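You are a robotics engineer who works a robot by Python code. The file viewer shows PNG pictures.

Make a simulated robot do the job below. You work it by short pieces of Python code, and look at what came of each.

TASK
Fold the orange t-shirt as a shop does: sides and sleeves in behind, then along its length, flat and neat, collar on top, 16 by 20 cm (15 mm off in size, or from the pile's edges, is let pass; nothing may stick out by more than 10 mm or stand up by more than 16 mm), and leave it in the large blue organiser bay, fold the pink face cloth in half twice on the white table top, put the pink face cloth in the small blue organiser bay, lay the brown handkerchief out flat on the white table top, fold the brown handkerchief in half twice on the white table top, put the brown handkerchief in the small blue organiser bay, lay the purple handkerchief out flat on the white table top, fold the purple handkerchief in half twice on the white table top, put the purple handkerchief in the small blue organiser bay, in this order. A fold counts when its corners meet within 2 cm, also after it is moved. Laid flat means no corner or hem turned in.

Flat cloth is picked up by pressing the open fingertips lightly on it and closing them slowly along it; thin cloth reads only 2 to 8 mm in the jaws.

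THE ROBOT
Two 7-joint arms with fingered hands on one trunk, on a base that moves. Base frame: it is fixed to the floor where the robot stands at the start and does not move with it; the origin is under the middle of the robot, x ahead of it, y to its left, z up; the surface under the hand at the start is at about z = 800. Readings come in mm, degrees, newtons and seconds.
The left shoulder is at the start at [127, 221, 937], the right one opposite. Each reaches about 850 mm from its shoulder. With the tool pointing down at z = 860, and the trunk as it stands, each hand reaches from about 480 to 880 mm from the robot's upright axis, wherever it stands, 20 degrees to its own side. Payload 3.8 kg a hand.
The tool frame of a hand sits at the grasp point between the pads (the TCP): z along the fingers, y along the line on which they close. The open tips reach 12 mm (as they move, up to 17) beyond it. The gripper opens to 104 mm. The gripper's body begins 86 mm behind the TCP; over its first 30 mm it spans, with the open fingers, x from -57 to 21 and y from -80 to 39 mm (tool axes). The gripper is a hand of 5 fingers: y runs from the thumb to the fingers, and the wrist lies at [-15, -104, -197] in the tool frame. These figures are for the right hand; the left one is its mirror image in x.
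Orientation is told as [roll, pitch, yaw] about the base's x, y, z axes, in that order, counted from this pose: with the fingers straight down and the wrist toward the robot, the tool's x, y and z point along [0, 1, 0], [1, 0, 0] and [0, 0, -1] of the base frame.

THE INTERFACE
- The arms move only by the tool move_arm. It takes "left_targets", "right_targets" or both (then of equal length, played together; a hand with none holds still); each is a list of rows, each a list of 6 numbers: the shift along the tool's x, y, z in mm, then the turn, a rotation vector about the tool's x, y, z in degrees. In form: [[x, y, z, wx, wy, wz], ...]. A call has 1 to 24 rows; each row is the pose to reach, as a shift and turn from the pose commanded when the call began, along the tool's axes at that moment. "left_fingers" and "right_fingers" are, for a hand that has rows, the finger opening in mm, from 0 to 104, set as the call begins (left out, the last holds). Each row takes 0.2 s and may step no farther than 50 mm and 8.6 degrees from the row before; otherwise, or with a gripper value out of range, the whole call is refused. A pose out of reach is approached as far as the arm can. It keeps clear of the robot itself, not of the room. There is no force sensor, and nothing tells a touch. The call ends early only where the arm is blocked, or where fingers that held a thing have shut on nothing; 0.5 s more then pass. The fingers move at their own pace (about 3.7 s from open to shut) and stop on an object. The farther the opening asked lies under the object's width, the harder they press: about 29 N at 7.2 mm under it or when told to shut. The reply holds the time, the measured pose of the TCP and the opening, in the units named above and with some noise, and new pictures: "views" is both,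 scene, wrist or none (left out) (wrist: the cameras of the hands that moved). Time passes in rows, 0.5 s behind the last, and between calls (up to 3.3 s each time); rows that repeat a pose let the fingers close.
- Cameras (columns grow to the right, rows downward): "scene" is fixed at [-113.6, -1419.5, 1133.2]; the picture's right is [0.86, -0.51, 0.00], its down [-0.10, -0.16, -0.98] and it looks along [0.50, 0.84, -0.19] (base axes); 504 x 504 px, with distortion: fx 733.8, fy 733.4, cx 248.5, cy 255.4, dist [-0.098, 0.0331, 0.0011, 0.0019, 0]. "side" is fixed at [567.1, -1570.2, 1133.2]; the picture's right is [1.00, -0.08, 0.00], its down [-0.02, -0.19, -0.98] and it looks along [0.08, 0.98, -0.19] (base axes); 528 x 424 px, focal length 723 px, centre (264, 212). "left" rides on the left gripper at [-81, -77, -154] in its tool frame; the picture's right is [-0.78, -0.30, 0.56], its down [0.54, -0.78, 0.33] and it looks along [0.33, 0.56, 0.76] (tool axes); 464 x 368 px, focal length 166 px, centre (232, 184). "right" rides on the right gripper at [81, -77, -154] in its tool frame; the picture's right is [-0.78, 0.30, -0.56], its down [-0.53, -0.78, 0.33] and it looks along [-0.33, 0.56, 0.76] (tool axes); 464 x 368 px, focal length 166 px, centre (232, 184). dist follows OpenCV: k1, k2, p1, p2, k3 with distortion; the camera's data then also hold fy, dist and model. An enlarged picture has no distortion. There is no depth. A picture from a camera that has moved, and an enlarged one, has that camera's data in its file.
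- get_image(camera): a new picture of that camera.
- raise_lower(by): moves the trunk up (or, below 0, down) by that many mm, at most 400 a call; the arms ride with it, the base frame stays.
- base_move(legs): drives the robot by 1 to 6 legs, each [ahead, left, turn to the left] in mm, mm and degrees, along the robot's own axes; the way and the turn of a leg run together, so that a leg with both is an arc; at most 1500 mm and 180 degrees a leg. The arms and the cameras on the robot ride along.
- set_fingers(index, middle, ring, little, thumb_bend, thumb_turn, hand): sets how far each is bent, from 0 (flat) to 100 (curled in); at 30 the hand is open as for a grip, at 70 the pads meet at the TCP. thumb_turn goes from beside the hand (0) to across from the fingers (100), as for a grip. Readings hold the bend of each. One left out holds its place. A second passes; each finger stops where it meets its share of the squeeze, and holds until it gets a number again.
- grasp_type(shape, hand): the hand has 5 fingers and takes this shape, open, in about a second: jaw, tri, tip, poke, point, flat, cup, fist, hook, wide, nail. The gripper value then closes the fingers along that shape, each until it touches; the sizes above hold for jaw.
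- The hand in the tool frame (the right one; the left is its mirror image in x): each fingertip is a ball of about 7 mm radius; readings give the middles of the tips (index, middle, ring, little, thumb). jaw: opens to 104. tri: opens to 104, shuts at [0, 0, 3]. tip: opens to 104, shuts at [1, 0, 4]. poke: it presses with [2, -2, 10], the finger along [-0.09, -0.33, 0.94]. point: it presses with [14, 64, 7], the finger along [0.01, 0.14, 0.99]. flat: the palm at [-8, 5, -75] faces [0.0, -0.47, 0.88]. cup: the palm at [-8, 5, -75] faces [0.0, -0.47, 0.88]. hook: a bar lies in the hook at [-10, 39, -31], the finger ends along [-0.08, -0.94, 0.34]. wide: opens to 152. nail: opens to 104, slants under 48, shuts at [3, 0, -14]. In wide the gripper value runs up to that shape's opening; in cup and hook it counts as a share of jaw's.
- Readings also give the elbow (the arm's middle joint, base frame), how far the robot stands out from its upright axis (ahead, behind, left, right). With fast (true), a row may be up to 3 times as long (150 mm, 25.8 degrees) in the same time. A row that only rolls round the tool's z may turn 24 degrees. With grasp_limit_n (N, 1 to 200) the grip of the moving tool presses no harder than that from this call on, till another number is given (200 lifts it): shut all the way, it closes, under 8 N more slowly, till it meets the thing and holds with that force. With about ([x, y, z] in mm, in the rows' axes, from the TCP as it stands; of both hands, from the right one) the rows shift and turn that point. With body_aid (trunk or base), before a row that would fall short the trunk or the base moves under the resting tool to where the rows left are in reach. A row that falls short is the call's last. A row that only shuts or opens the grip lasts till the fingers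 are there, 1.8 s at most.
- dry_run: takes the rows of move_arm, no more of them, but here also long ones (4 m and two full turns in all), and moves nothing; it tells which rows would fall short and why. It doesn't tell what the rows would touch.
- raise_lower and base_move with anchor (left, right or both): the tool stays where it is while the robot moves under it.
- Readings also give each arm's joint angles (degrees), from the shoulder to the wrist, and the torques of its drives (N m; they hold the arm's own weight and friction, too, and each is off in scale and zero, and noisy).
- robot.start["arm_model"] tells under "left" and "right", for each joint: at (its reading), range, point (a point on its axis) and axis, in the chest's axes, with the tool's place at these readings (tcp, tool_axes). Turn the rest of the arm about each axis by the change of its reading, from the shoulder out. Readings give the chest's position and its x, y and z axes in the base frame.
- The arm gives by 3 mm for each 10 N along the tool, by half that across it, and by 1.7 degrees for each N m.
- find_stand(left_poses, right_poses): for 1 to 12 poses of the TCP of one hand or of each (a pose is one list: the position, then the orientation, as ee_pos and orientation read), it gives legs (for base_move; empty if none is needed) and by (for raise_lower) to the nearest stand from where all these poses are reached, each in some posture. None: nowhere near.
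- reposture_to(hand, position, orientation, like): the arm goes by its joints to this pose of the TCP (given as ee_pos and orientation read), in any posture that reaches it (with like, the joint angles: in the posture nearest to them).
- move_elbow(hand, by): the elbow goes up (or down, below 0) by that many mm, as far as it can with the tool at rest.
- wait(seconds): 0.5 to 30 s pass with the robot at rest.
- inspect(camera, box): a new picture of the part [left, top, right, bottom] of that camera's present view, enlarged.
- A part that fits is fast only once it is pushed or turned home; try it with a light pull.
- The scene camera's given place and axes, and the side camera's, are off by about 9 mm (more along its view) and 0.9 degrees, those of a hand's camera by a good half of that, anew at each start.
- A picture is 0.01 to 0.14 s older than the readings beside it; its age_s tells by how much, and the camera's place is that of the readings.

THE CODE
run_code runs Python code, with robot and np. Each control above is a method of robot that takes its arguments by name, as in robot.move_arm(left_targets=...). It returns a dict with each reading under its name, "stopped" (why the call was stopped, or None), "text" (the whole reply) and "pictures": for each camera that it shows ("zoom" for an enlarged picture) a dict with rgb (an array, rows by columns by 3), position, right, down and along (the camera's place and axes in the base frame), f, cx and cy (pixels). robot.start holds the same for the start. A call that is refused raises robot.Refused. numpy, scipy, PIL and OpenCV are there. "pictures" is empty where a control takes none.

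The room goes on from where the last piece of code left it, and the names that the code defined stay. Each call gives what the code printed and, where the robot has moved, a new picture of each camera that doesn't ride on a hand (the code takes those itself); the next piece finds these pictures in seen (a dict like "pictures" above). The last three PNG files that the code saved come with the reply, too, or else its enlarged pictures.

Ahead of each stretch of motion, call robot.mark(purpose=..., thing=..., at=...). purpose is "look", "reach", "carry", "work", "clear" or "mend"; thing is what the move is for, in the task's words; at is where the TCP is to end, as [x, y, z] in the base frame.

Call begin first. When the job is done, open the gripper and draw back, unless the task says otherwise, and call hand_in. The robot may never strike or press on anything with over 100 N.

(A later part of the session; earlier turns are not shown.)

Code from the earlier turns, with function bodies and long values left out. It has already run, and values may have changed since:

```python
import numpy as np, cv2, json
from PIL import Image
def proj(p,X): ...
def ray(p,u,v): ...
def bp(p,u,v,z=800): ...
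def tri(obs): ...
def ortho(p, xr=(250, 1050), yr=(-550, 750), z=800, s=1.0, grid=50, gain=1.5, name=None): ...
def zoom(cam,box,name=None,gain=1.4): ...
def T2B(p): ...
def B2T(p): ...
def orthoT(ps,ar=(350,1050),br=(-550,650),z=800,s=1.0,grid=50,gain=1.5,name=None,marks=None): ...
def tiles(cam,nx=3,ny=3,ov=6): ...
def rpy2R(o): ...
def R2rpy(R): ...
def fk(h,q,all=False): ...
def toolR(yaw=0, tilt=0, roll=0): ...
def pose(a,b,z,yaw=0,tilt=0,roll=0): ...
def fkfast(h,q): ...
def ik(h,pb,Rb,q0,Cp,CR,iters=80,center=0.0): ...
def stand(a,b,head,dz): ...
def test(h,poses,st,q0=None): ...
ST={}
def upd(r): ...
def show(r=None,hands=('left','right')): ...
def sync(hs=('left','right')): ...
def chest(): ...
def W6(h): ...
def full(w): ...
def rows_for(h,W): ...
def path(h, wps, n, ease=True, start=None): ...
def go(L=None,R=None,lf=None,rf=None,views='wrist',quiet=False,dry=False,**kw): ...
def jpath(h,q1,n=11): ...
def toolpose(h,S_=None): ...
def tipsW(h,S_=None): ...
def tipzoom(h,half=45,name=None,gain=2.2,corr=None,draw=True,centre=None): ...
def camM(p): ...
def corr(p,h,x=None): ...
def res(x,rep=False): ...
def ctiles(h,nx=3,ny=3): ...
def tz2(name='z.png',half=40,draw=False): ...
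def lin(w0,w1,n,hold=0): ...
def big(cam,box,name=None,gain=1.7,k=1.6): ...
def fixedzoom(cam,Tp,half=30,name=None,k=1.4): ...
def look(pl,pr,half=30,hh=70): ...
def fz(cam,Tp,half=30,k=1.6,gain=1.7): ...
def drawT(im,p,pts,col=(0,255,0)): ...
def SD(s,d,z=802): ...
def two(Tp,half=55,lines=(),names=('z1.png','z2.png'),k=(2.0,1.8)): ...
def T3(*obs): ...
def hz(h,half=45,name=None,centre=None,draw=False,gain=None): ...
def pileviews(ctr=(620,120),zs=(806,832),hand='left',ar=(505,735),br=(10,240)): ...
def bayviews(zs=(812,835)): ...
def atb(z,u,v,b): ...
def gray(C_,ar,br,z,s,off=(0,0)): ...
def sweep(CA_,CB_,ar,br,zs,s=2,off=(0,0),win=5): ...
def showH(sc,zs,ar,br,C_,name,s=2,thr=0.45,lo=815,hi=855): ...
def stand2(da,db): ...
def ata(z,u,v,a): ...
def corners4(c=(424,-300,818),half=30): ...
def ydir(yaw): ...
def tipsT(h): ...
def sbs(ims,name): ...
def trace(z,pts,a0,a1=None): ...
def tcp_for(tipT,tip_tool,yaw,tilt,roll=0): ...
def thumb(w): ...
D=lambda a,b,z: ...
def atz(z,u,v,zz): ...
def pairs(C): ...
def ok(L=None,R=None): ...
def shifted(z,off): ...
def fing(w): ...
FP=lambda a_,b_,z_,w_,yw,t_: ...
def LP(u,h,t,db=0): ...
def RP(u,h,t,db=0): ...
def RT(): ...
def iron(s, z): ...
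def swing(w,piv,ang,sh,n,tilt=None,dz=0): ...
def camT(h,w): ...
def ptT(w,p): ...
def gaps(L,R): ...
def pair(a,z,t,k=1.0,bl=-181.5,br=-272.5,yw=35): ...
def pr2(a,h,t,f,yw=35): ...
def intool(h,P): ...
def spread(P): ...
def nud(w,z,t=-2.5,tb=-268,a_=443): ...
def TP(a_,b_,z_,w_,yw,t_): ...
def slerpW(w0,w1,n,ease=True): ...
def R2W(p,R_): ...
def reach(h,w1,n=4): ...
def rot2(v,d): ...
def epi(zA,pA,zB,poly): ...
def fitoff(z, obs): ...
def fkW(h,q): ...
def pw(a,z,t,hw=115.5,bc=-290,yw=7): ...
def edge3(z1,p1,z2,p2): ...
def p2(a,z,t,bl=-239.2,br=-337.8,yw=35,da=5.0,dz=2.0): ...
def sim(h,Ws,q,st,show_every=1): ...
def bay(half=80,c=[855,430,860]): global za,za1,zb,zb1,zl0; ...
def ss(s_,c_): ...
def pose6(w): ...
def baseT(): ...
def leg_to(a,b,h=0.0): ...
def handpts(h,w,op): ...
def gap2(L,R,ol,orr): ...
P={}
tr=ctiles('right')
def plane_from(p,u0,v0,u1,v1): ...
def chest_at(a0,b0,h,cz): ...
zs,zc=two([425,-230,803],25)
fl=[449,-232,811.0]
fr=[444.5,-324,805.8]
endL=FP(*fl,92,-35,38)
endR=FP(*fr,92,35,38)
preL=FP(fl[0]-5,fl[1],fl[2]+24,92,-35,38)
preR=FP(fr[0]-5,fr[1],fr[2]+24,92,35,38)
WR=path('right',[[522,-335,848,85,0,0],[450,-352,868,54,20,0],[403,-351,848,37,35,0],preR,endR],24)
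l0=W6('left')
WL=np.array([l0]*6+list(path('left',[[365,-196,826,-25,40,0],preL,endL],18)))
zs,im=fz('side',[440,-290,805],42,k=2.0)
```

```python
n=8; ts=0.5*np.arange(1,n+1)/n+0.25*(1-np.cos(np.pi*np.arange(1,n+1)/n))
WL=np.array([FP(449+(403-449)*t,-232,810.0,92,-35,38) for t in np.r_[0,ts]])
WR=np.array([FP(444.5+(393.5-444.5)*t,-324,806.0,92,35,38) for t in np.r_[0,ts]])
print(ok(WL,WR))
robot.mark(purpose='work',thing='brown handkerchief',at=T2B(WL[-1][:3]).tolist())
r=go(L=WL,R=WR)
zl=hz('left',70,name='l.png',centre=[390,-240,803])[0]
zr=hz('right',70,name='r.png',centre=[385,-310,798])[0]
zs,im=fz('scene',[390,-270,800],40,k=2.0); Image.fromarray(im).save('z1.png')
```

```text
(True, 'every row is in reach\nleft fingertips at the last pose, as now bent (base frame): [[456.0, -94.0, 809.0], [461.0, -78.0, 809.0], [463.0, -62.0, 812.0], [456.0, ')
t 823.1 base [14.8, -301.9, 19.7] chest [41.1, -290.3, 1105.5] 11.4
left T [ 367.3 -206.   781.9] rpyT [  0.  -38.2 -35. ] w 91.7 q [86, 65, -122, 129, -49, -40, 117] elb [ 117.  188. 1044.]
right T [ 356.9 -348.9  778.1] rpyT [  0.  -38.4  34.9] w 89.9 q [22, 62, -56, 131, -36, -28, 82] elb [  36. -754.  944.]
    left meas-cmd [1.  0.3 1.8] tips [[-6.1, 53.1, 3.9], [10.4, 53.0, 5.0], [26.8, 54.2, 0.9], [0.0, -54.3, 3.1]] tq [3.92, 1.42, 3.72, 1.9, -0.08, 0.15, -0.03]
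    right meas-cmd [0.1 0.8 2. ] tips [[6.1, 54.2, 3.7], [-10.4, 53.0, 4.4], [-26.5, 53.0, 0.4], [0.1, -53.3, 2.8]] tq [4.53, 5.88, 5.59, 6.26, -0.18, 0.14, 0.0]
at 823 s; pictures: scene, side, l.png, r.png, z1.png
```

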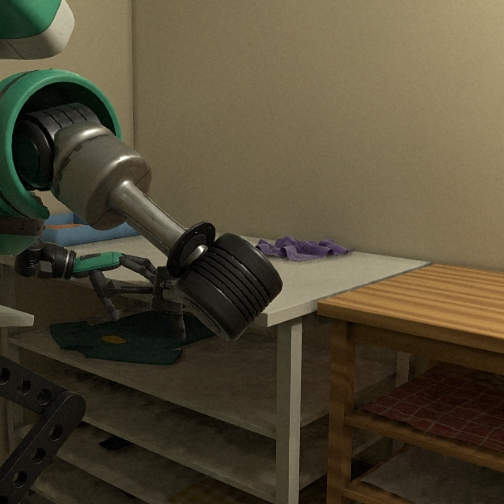

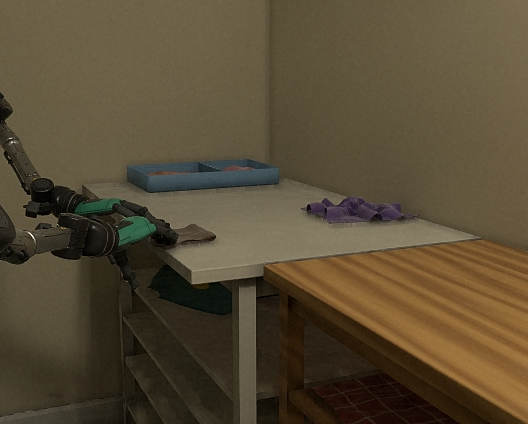

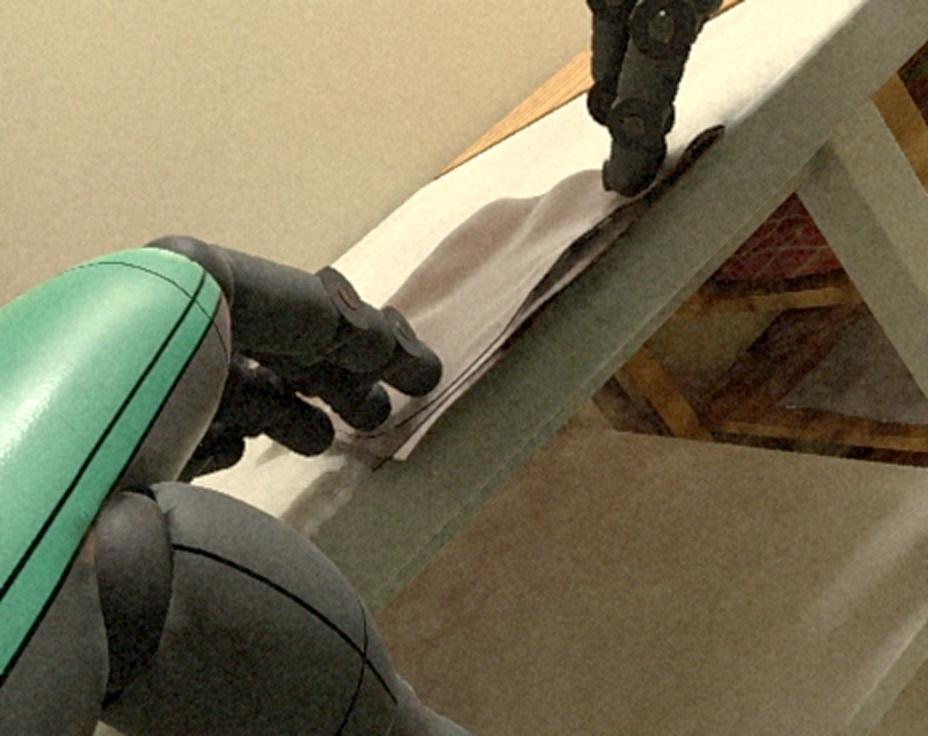

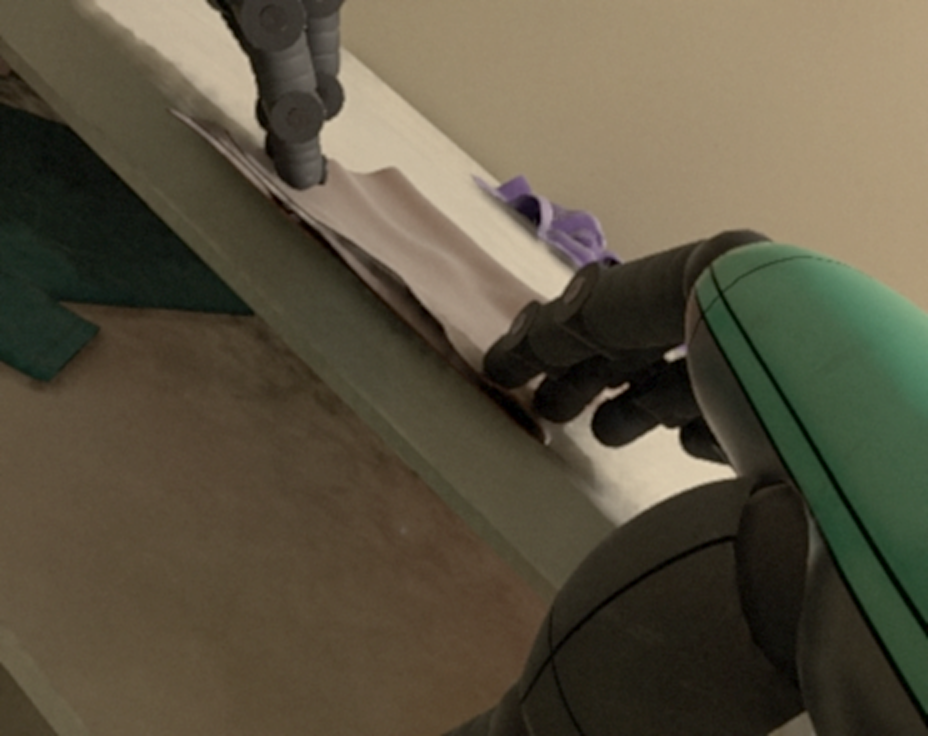

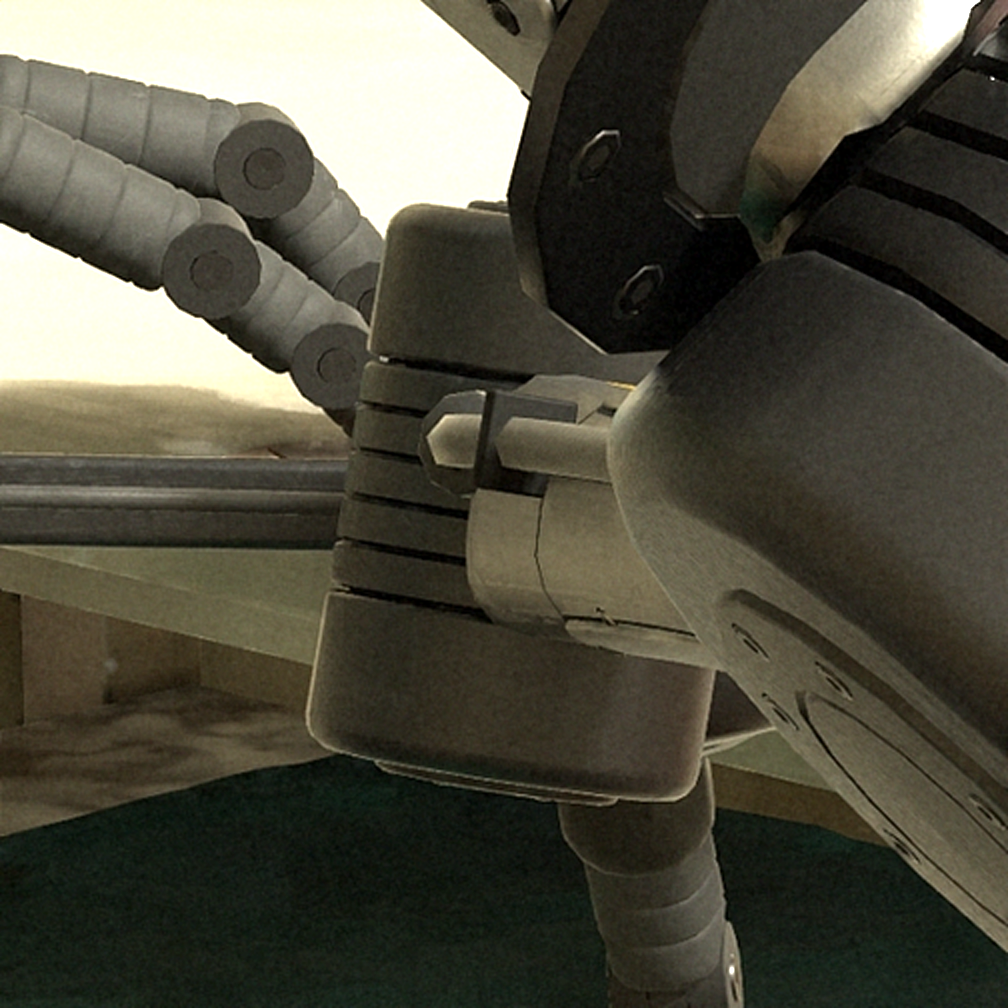

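```python
print('E'); T3((zl,722/2,127/2),(zr,549/2,443/2)); print('clus'); T3((zl,372/2,470/2),(zr,172/2,110/2)); T3((zl,405/2,459/2),(zr,172/2,110/2))
zl2=hz('left',28,name='l.png',centre=[385,-222,803])[0]
zr2=hz('right',28,name='r.png',centre=[376,-332,799])[0]
zr3=hz('right',22,name='z1.png',centre=[376,-228,799])[0]
```

```text
E
[ 388.  -339.9  801.6] [array([1.5, 1.7]), array([ 1.7, -1.7])]
clus
[ 371.5 -207.   804.1] [array([4.6, 4.8]), array([ 3.6, -3.8])]
[ 364.7 -212.6  804.4] [array([2.1, 2.3]), array([ 1.8, -1.7])]
at 823 s; pictures: l.png, r.png, z1.png
```

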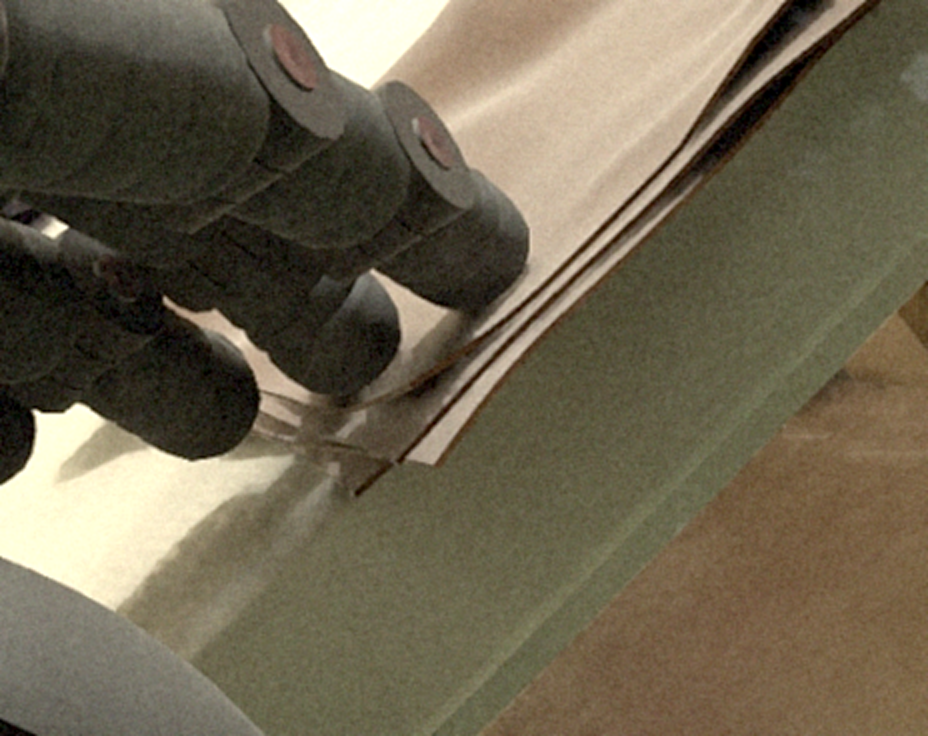

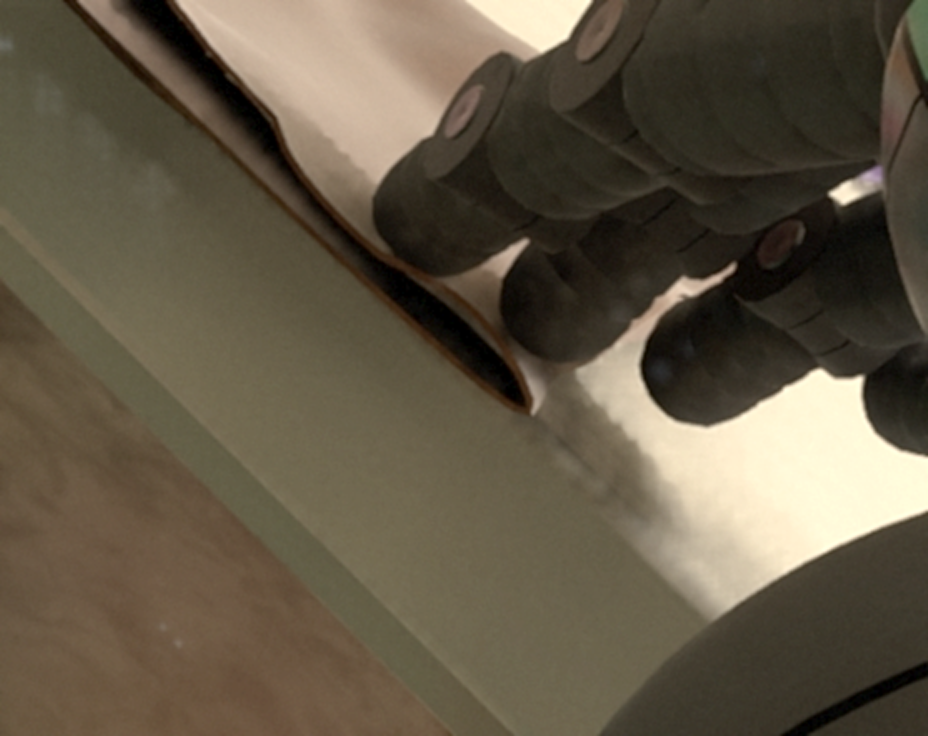

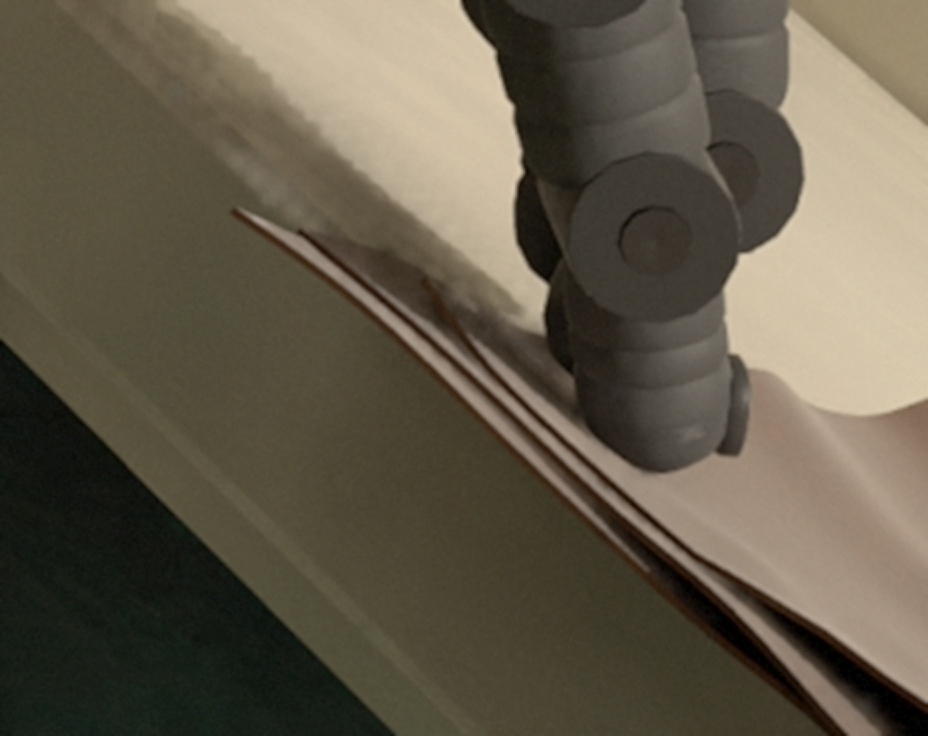

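```python
print('right cam: E',atz(zr2,530/2,412/2,801),'edge',atz(zr2,720/2,618/2,799),atz(zr2,600/2,490/2,799),'ply mid',atz(zr2,330/2,245/2,801))
print('left cam: c2',atz(zl2,356/2,494/2,805),'c3',atz(zl2,438/2,464/2,805),'top',atz(zl2,320/2,412/2,808),'edge',atz(zl2,200/2,650/2,804),atz(zl2,300/2,530/2,804))
for h in('left','right'): print(h,np.round(tipsT(h),1))
zs,zc=two([390,-290,800],30)
```

```text
right cam: E [ 383. -340.  801.] edge [ 382.6 -366.6  799. ] [ 387.  -349.6  799. ] ply mid [ 377.7 -315.1  801. ]
left cam: c2 [ 377.3 -207.8  805. ] c3 [ 366.5 -213.1  805. ] top [ 395.8 -212.9  808. ] edge [ 379.9 -189.2  804. ] [ 385.2 -202.9  804. ]
left [[ 400.  -236.3  811.7]
 [ 410.  -223.2  810.7]
 [ 418.1 -208.8  814.7]
 [ 417.2 -188.8  828.3]
 [ 334.  -182.6  745.9]]
right [[ 390.2 -318.3  808.9]
 [ 399.2 -332.1  807.6]
 [ 406.4 -346.7  810.7]
 [ 407.2 -366.4  824.2]
 [ 324.1 -371.7  742.8]]
at 823 s; pictures: z1.png, z2.png
```

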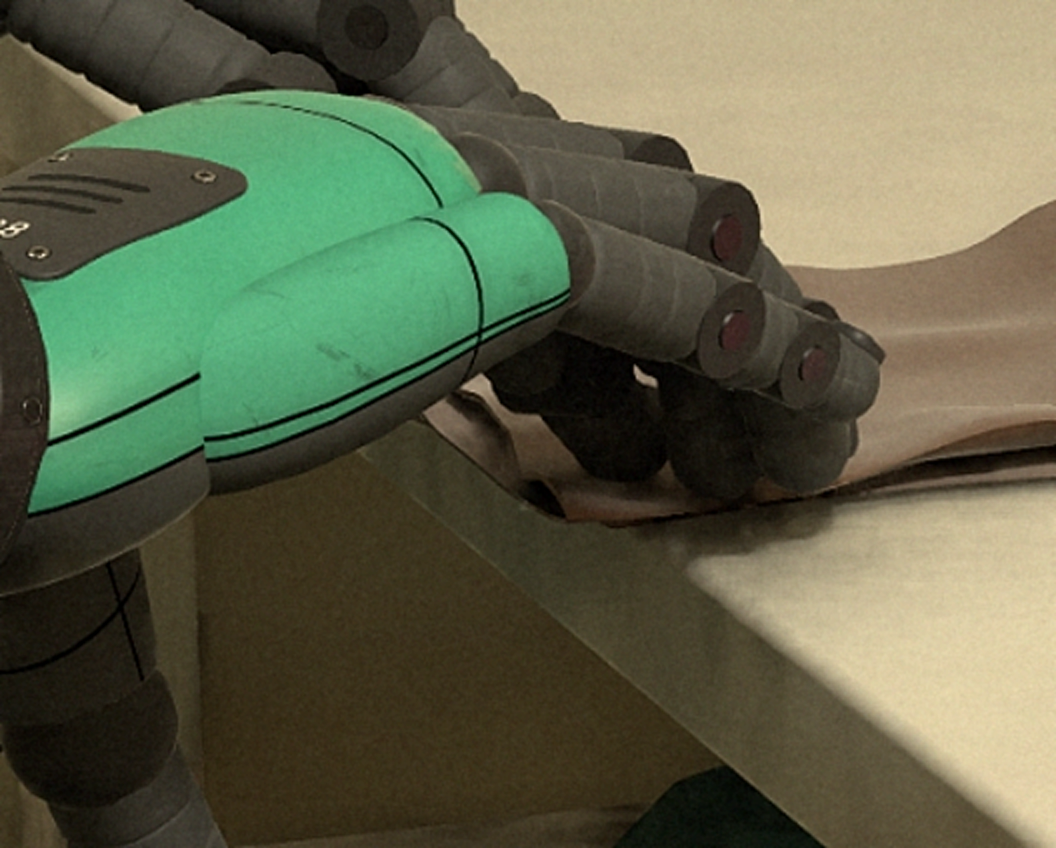

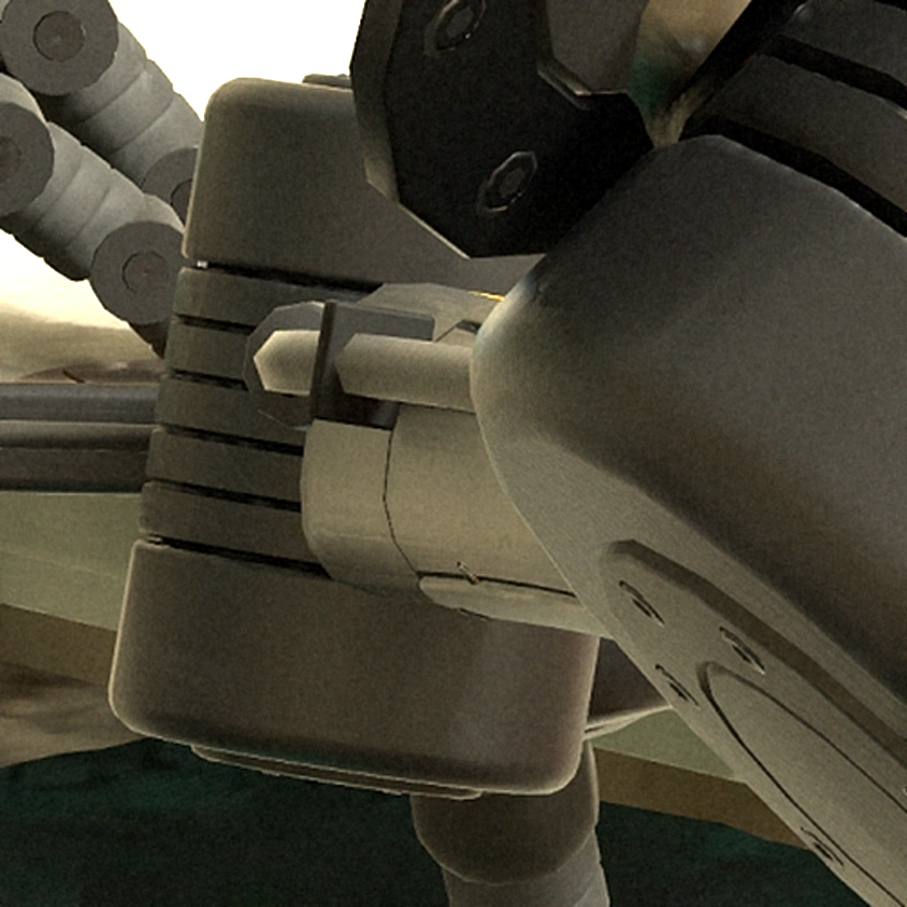

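```python
def step_in(a0,a1,a2,b,z,yw):
    ops=[92,88,82,77,71,66,60,55,49,44,40,40,40]
    dz=[4,8,10,10,10,10,10,10,10,10,9,6,0]
    fa=np.r_[0,0,np.linspace(0.1,1,9),1,1]
    tl=38+12*np.r_[0,np.linspace(0.1,1,10),1,1]
    W=[FP(a0+(a1-a0)*f,b,z+d,o,yw,t) for o,d,f,t in zip(ops,dz,fa,tl)]
    W+=[FP(a1+(a2-a1)*f,b,z,40,yw,50) for f in(0,0.3,0.7,1)]
    return np.array(W)
WL=step_in(403,410,402,-232,810.3,-35); WR=step_in(393.5,404,392,-324.5,806.0,35)
print(ok(WL,WR),gap2(WL[-1:],WR[-1:],40,40),ptT(WL[-5],thumb(40)).round(),ptT(WR[-5],thumb(40)).round())
r=go(L=WL,R=WR,lf=40,rf=40)
zl2=hz('left',40,name='l.png',centre=[380,-222,798])[0]
zr2=hz('right',40,name='r.png',centre=[372,-332,794])[0]
zs,im=fz('side',[385,-310,795],30,k=2.0); Image.fromarray(im).save('z1.png')
```

```text
(True, 'every row is in reach\nleft fingertips at the last pose, as now bent (base frame): [[470.0, -99.0, 829.0], [475.0, -83.0, 829.0], [477.0, -67.0, 832.0], [469.0, ') [83] [ 381. -211.  768.] [ 374. -345.  764.]
t 827.0 base [14.8, -301.9, 19.7] chest [41.5, -290.3, 1105.4] 11.4
left T [ 385.9 -220.6  792.7] rpyT [  0.4 -49.9 -35.4] w 40.6 q [81, 60, -119, 123, -67, -48, 130] elb [ 130.  176. 1025.]
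right T [ 374.9 -336.1  788.2] rpyT [  0.3 -50.2  34.8] w 40.6 q [10, 53, -45, 124, -69, -20, 105] elb [   6. -728.  903.]
    left meas-cmd [ 1.  -0.5  1. ] tips [[-5.3, 28.2, 3.9], [11.1, 28.1, 4.0], [26.4, 27.1, 1.4], [0.2, -27.4, 3.4]] tq [5.09, 1.45, 5.06, 2.26, -0.39, 0.0, 0.0]
    right meas-cmd [0.  0.4 0.8] tips [[5.2, 29.0, 3.4], [-11.3, 27.9, 3.8], [-27.5, 27.3, -0.2], [0.8, -28.2, 2.6]] tq [3.88, 4.88, 4.66, 7.17, -0.15, 0.07, 0.03]
at 827 s; pictures: scene, side, l.png, r.png, z1.png
```

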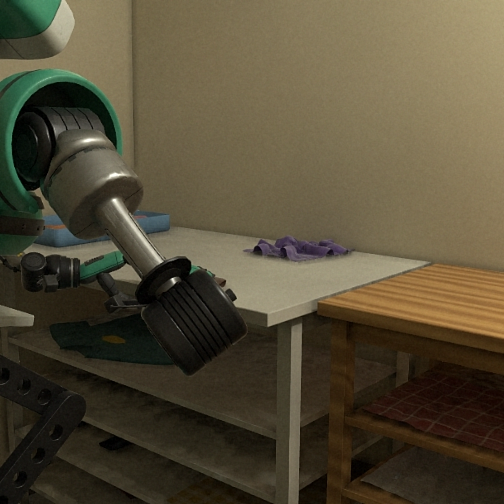

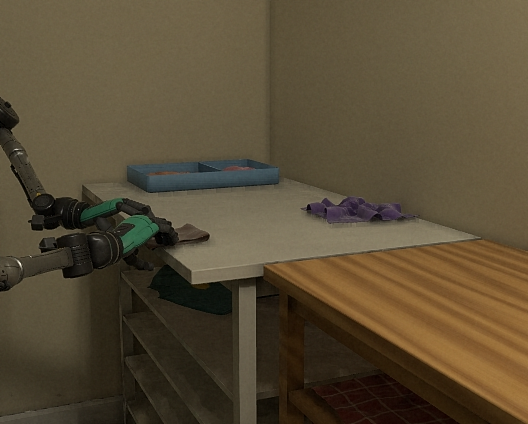

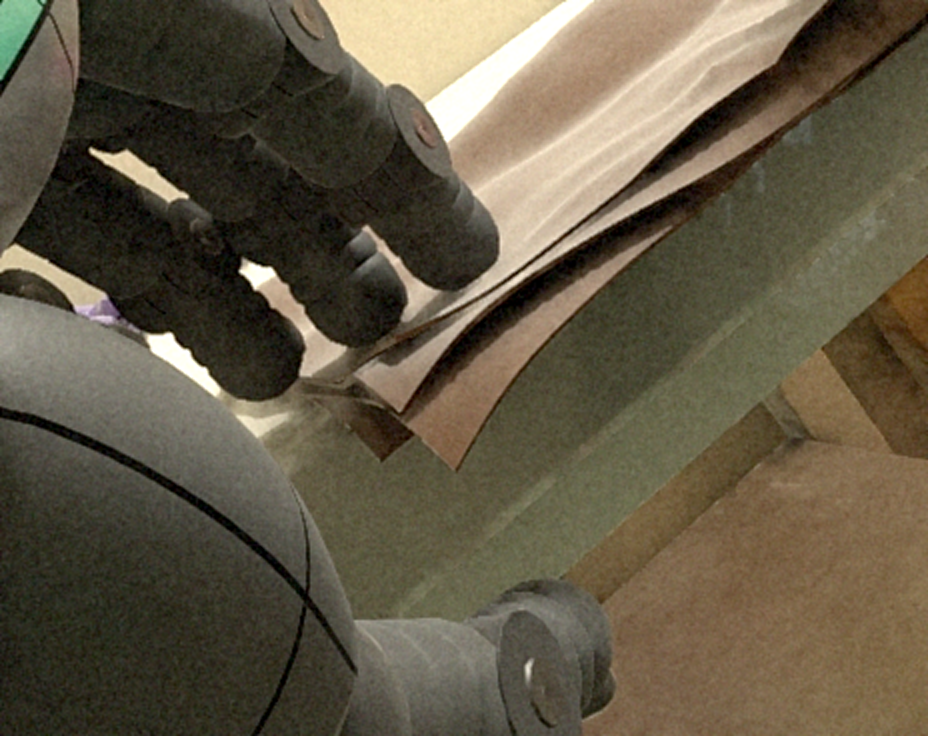

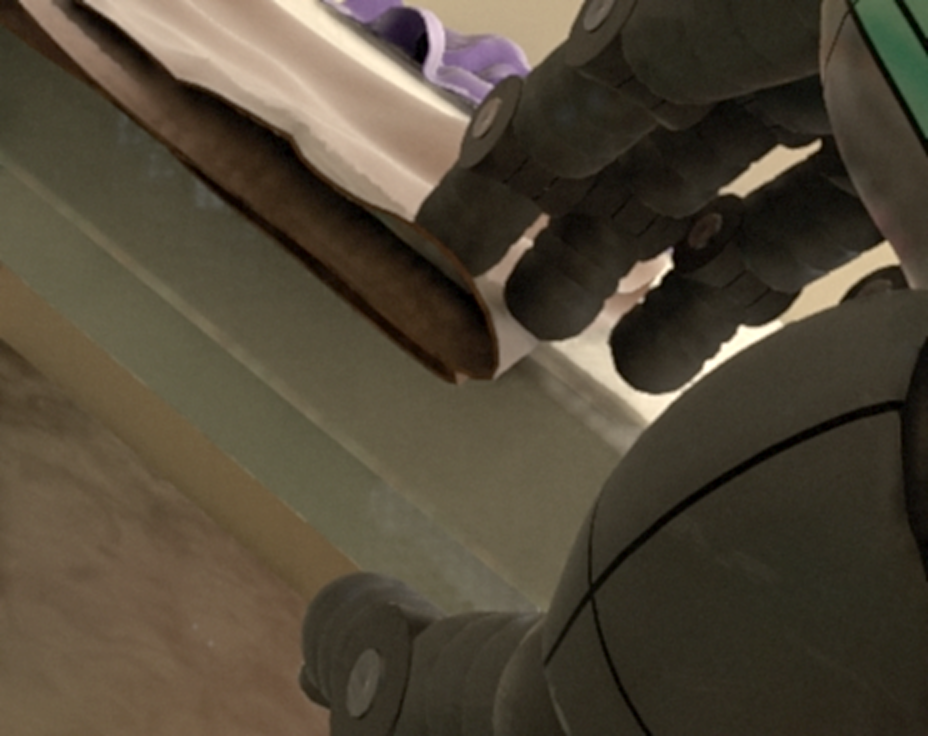

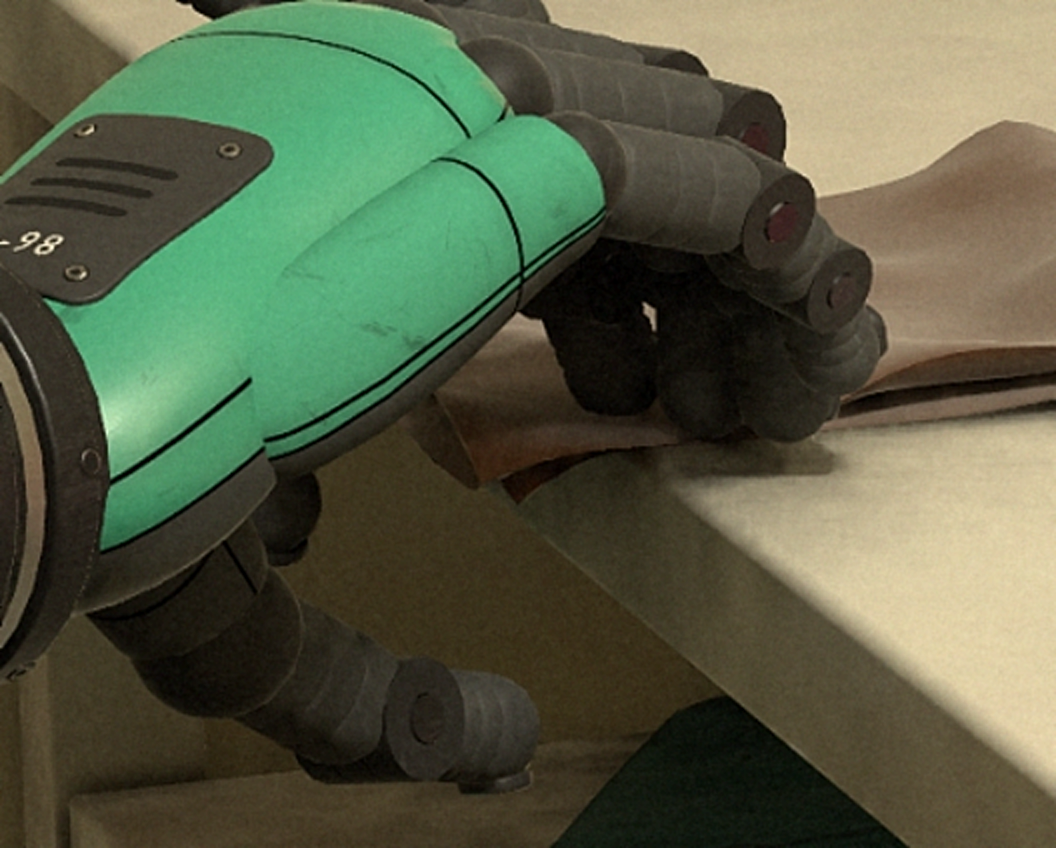

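```python
ops=[37,32,27,22,17,12,8,6,6,6]; back=[0,0,0,0,0.5,2,3.5,4.5,4.5,4.5]
WL=np.array([FP(402-d,-232.5,810.8,o,-35,50) for o,d in zip(ops,back)])
WR=np.array([FP(392-d,-324,806.5,o,35,50) for o,d in zip(ops,back)])
print(ok(WL,WR),ptT(WL[-1],thumb(6)).round(1),ptT(WR[-1],thumb(6)).round(1))
robot.mark(purpose='reach',thing='brown handkerchief',at=T2B(WL[-1][:3]).tolist())
r=go(L=WL,R=WR,lf=0,rf=0,grasp_limit_n=7)
zl2=hz('left',40,name='l.png',centre=[385,-225,803])[0]
zr2=hz('right',40,name='r.png',centre=[375,-330,799])[0]
zs,im=fz('side',[385,-310,795],30,k=2.0); Image.fromarray(im).save('z1.png')
```

```text
(True, 'every row is in reach\nleft fingertips at the last pose, as now bent (base frame): [[462.0, -99.0, 823.0], [466.0, -83.0, 823.0], [468.0, -67.0, 824.0], [464.0, ') [ 386.  -224.1  794.9] [ 375.6 -332.   790.6]
t 830.2 base [14.7, -301.9, 19.7] chest [40.8, -290.0, 1105.5] 11.4
left T [ 388.7 -226.6  804. ] rpyT [  0.2 -49.4 -35.3] w 13.4 q [82, 60, -118, 124, -63, -47, 127] elb [ 131.  176. 1028.]
right T [ 379.4 -328.9  803.4] rpyT [  0.1 -50.4  34.9] w 0.0 q [14, 53, -47, 126, -62, -22, 99] elb [  18. -728.  905.]
    left meas-cmd [-0.7  0.2 -1.2] tips [[-6.0, 18.1, 4.0], [11.2, 25.3, 4.0], [28.5, 17.5, 0.3], [-0.7, -2.3, 3.9]] tq [7.14, 1.26, 8.89, 1.64, -1.02, -0.8, -0.03]
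    right meas-cmd [0.  0.8 2.5] tips [[5.6, 11.9, 5.2], [-11.5, 9.9, 4.7], [-26.9, 12.7, -0.7], [-0.3, -4.8, 3.2]] tq [3.08, 5.2, 4.0, 5.59, 0.14, 0.3, 0.05]
at 831 s; pictures: scene, side, l.png, r.png, z1.png
```

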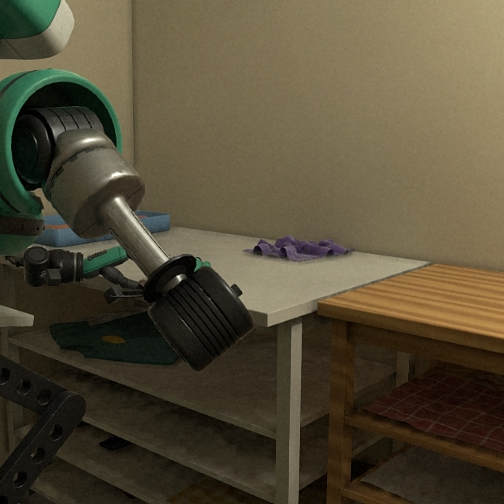

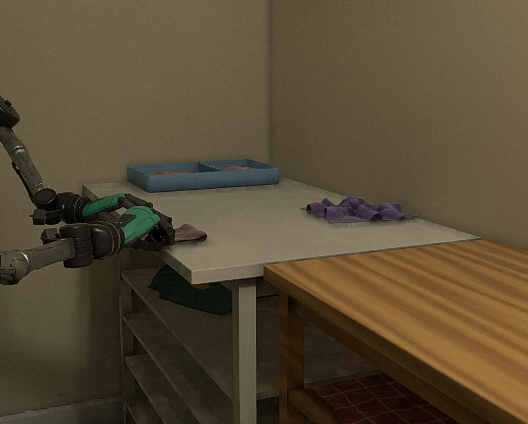

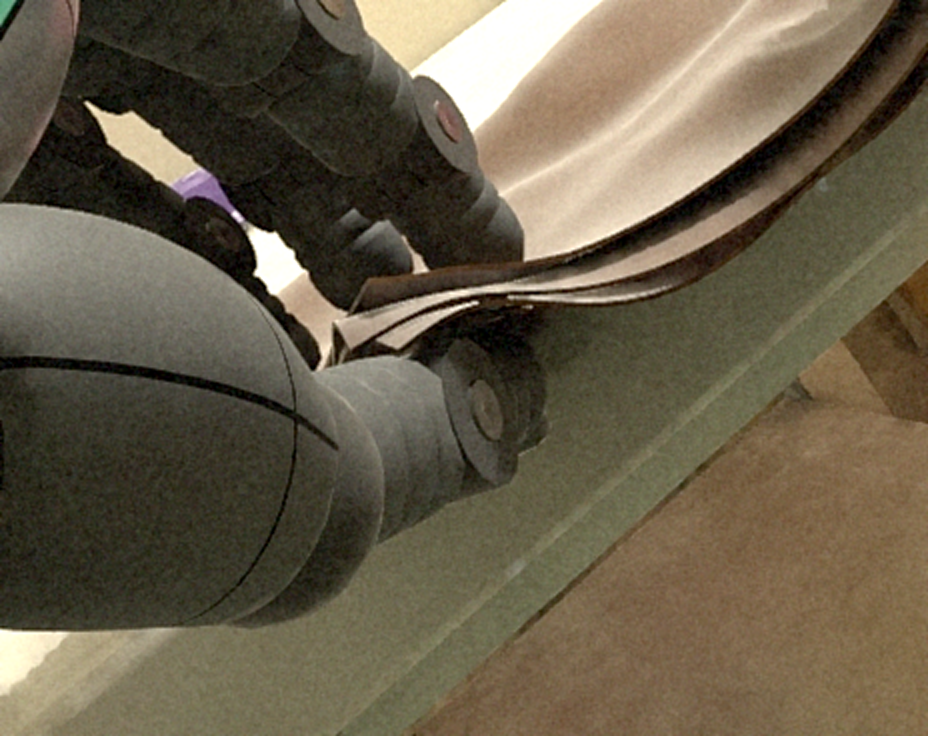

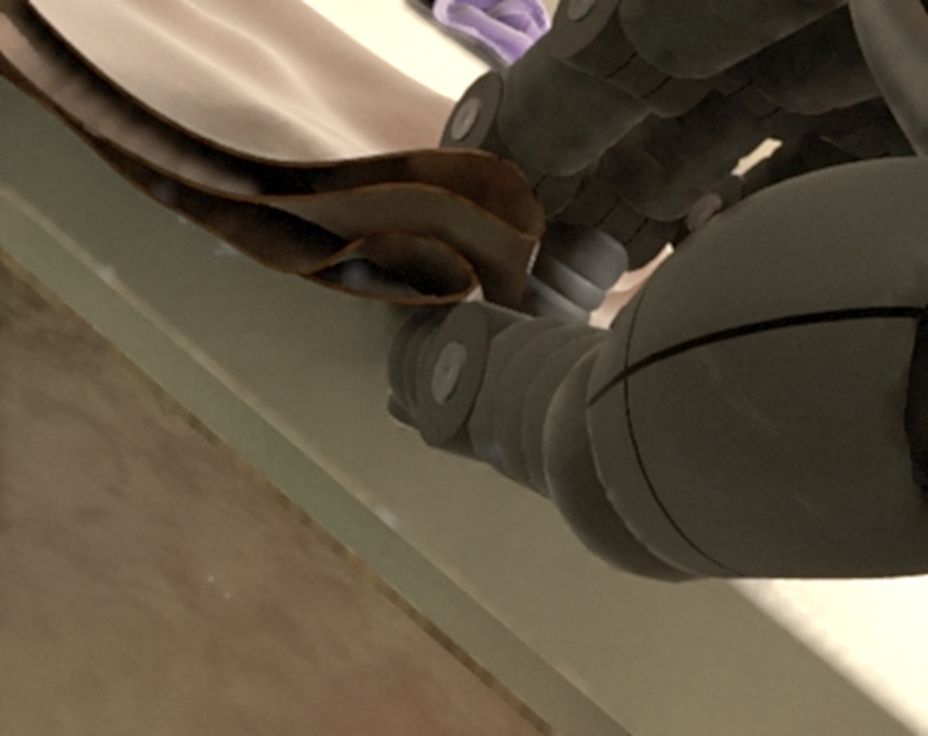

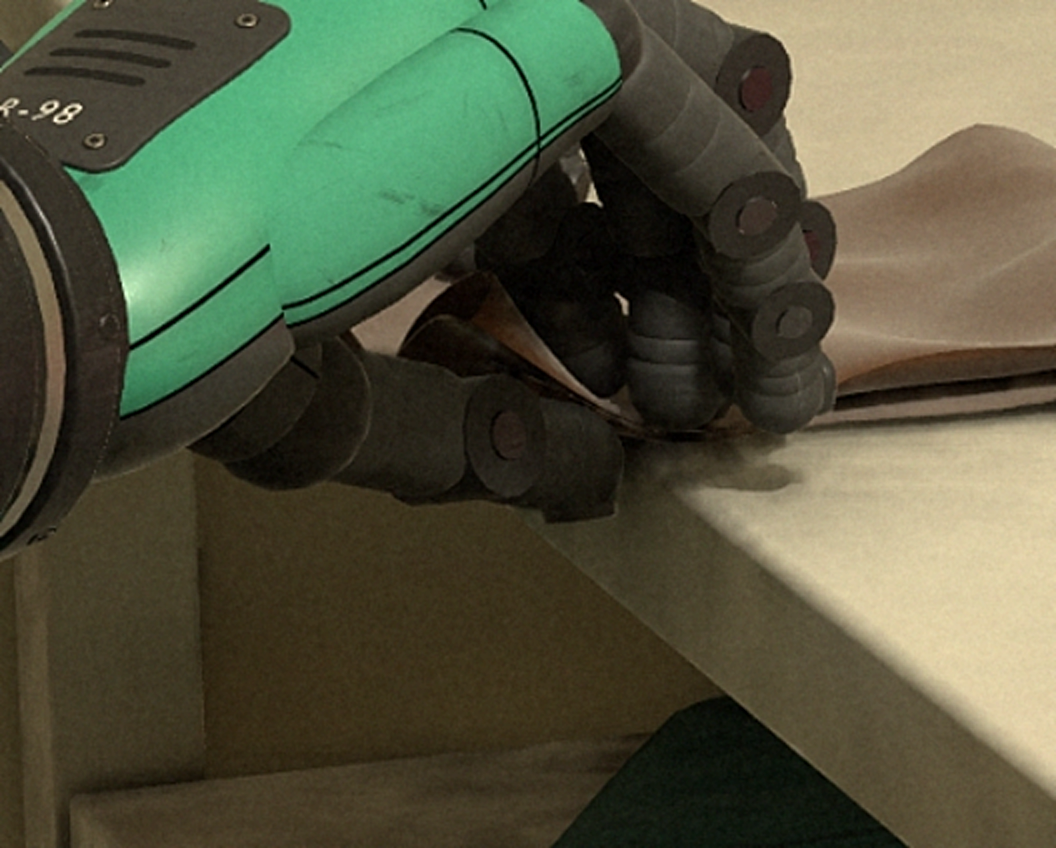

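```python
r=robot.wait(seconds=0.5); show(r); print(ST['left_fingertips'],ST['left_bend'],ST['right_fingertips'])
print(np.round(tipsT('left'),1))
zl2=hz('left',30,name='l.png',centre=[388,-225,803])[0]
zr2=hz('right',30,name='r.png',centre=[382,-228,802])[0]
```

```text
t 831.2 base [14.8, -301.9, 19.7] chest [40.9, -290.0, 1105.5] 11.4
left T [ 388.7 -227.   803.9] rpyT [ -0.3 -49.7 -35. ] w 13.1 q [81, 60, -118, 124, -64, -47, 128] elb [ 132.  176. 1027.]
right T [ 379.5 -329.   803.4] rpyT [  0.1 -50.4  34.9] w 0.0 q [14, 53, -47, 126, -62, -22, 99] elb [  18. -728.  905.]
[[-6.0, 18.1, 4.0], [11.8, 24.1, 3.5], [28.5, 17.5, 0.3], [44.3, 21.1, -11.8], [-2.1, -2.7, 1.7]] [62.0, 58.0, 62.0, 61.0, 72.0, 100.0] [[5.6, 11.9, 5.2], [-11.5, 9.9, 4.7], [-26.9, 12.7, -0.7], [-43.1, 3.4, -12.6], [-0.3, -4.8, 3.2]]
[[ 397.3 -240.4  815.1]
 [ 410.4 -227.9  820. ]
 [ 414.6 -210.4  817. ]
 [ 418.1 -193.4  827.5]
 [ 387.1 -228.5  800.7]]
at 831 s; pictures: scene, side, l.png, r.png
```

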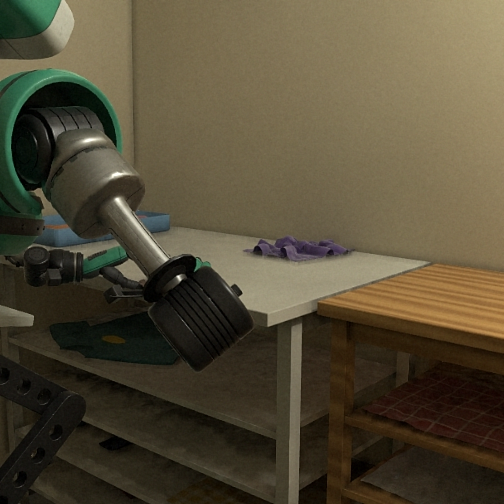

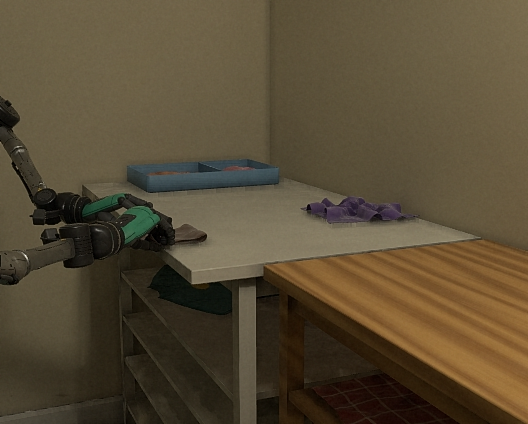

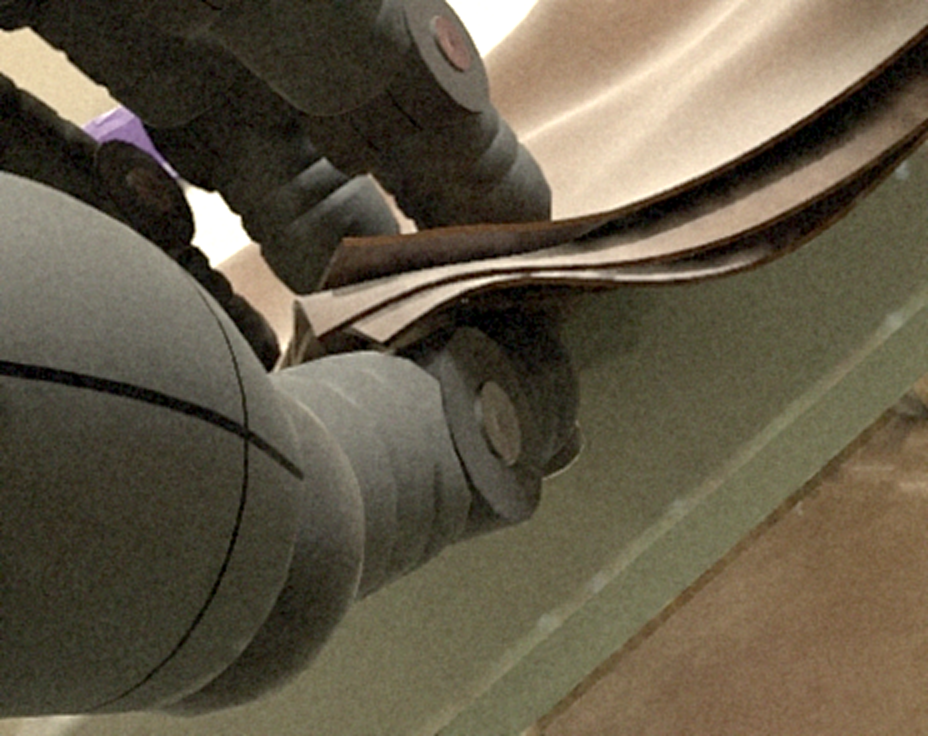

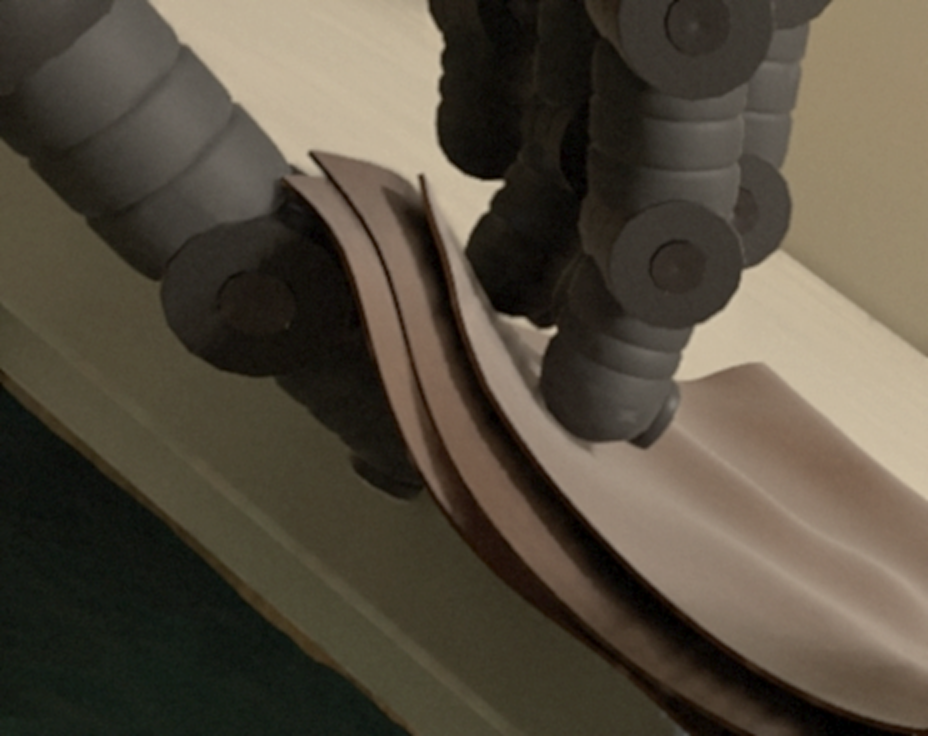

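```python
l0=W6('left'); l1=l0+np.array([-3.0,0,4,0,0,0])
WL=np.array([l0+(l1-l0)*t for t in(0.6,1,1,1,1)])
r=go(L=WL,lf=0,grasp_limit_n=7)
zl2=hz('left',30,name='l.png',centre=[386,-225,808])[0]
zr2=hz('right',30,name='r.png',centre=[380,-228,806])[0]
```

```text
t 832.3 base [14.8, -301.9, 19.7] chest [41.3, -290.1, 1105.4] 11.4
left T [ 387.3 -227.6  808.5] rpyT [ -0.  -49.9 -35.2] w 13.1 q [82, 61, -118, 125, -63, -47, 127] elb [ 130.  177. 1028.]
    left meas-cmd [ 0.9 -0.8 -0.7] tips [[-6.0, 18.1, 4.0], [11.8, 24.1, 3.5], [28.5, 17.5, 0.3], [-0.8, 1.1, 0.8]] tq [6.42, 1.43, 8.27, 2.09, -1.07, -0.76, 0.05]
at 832 s; pictures: scene, side, l.png, r.png
```

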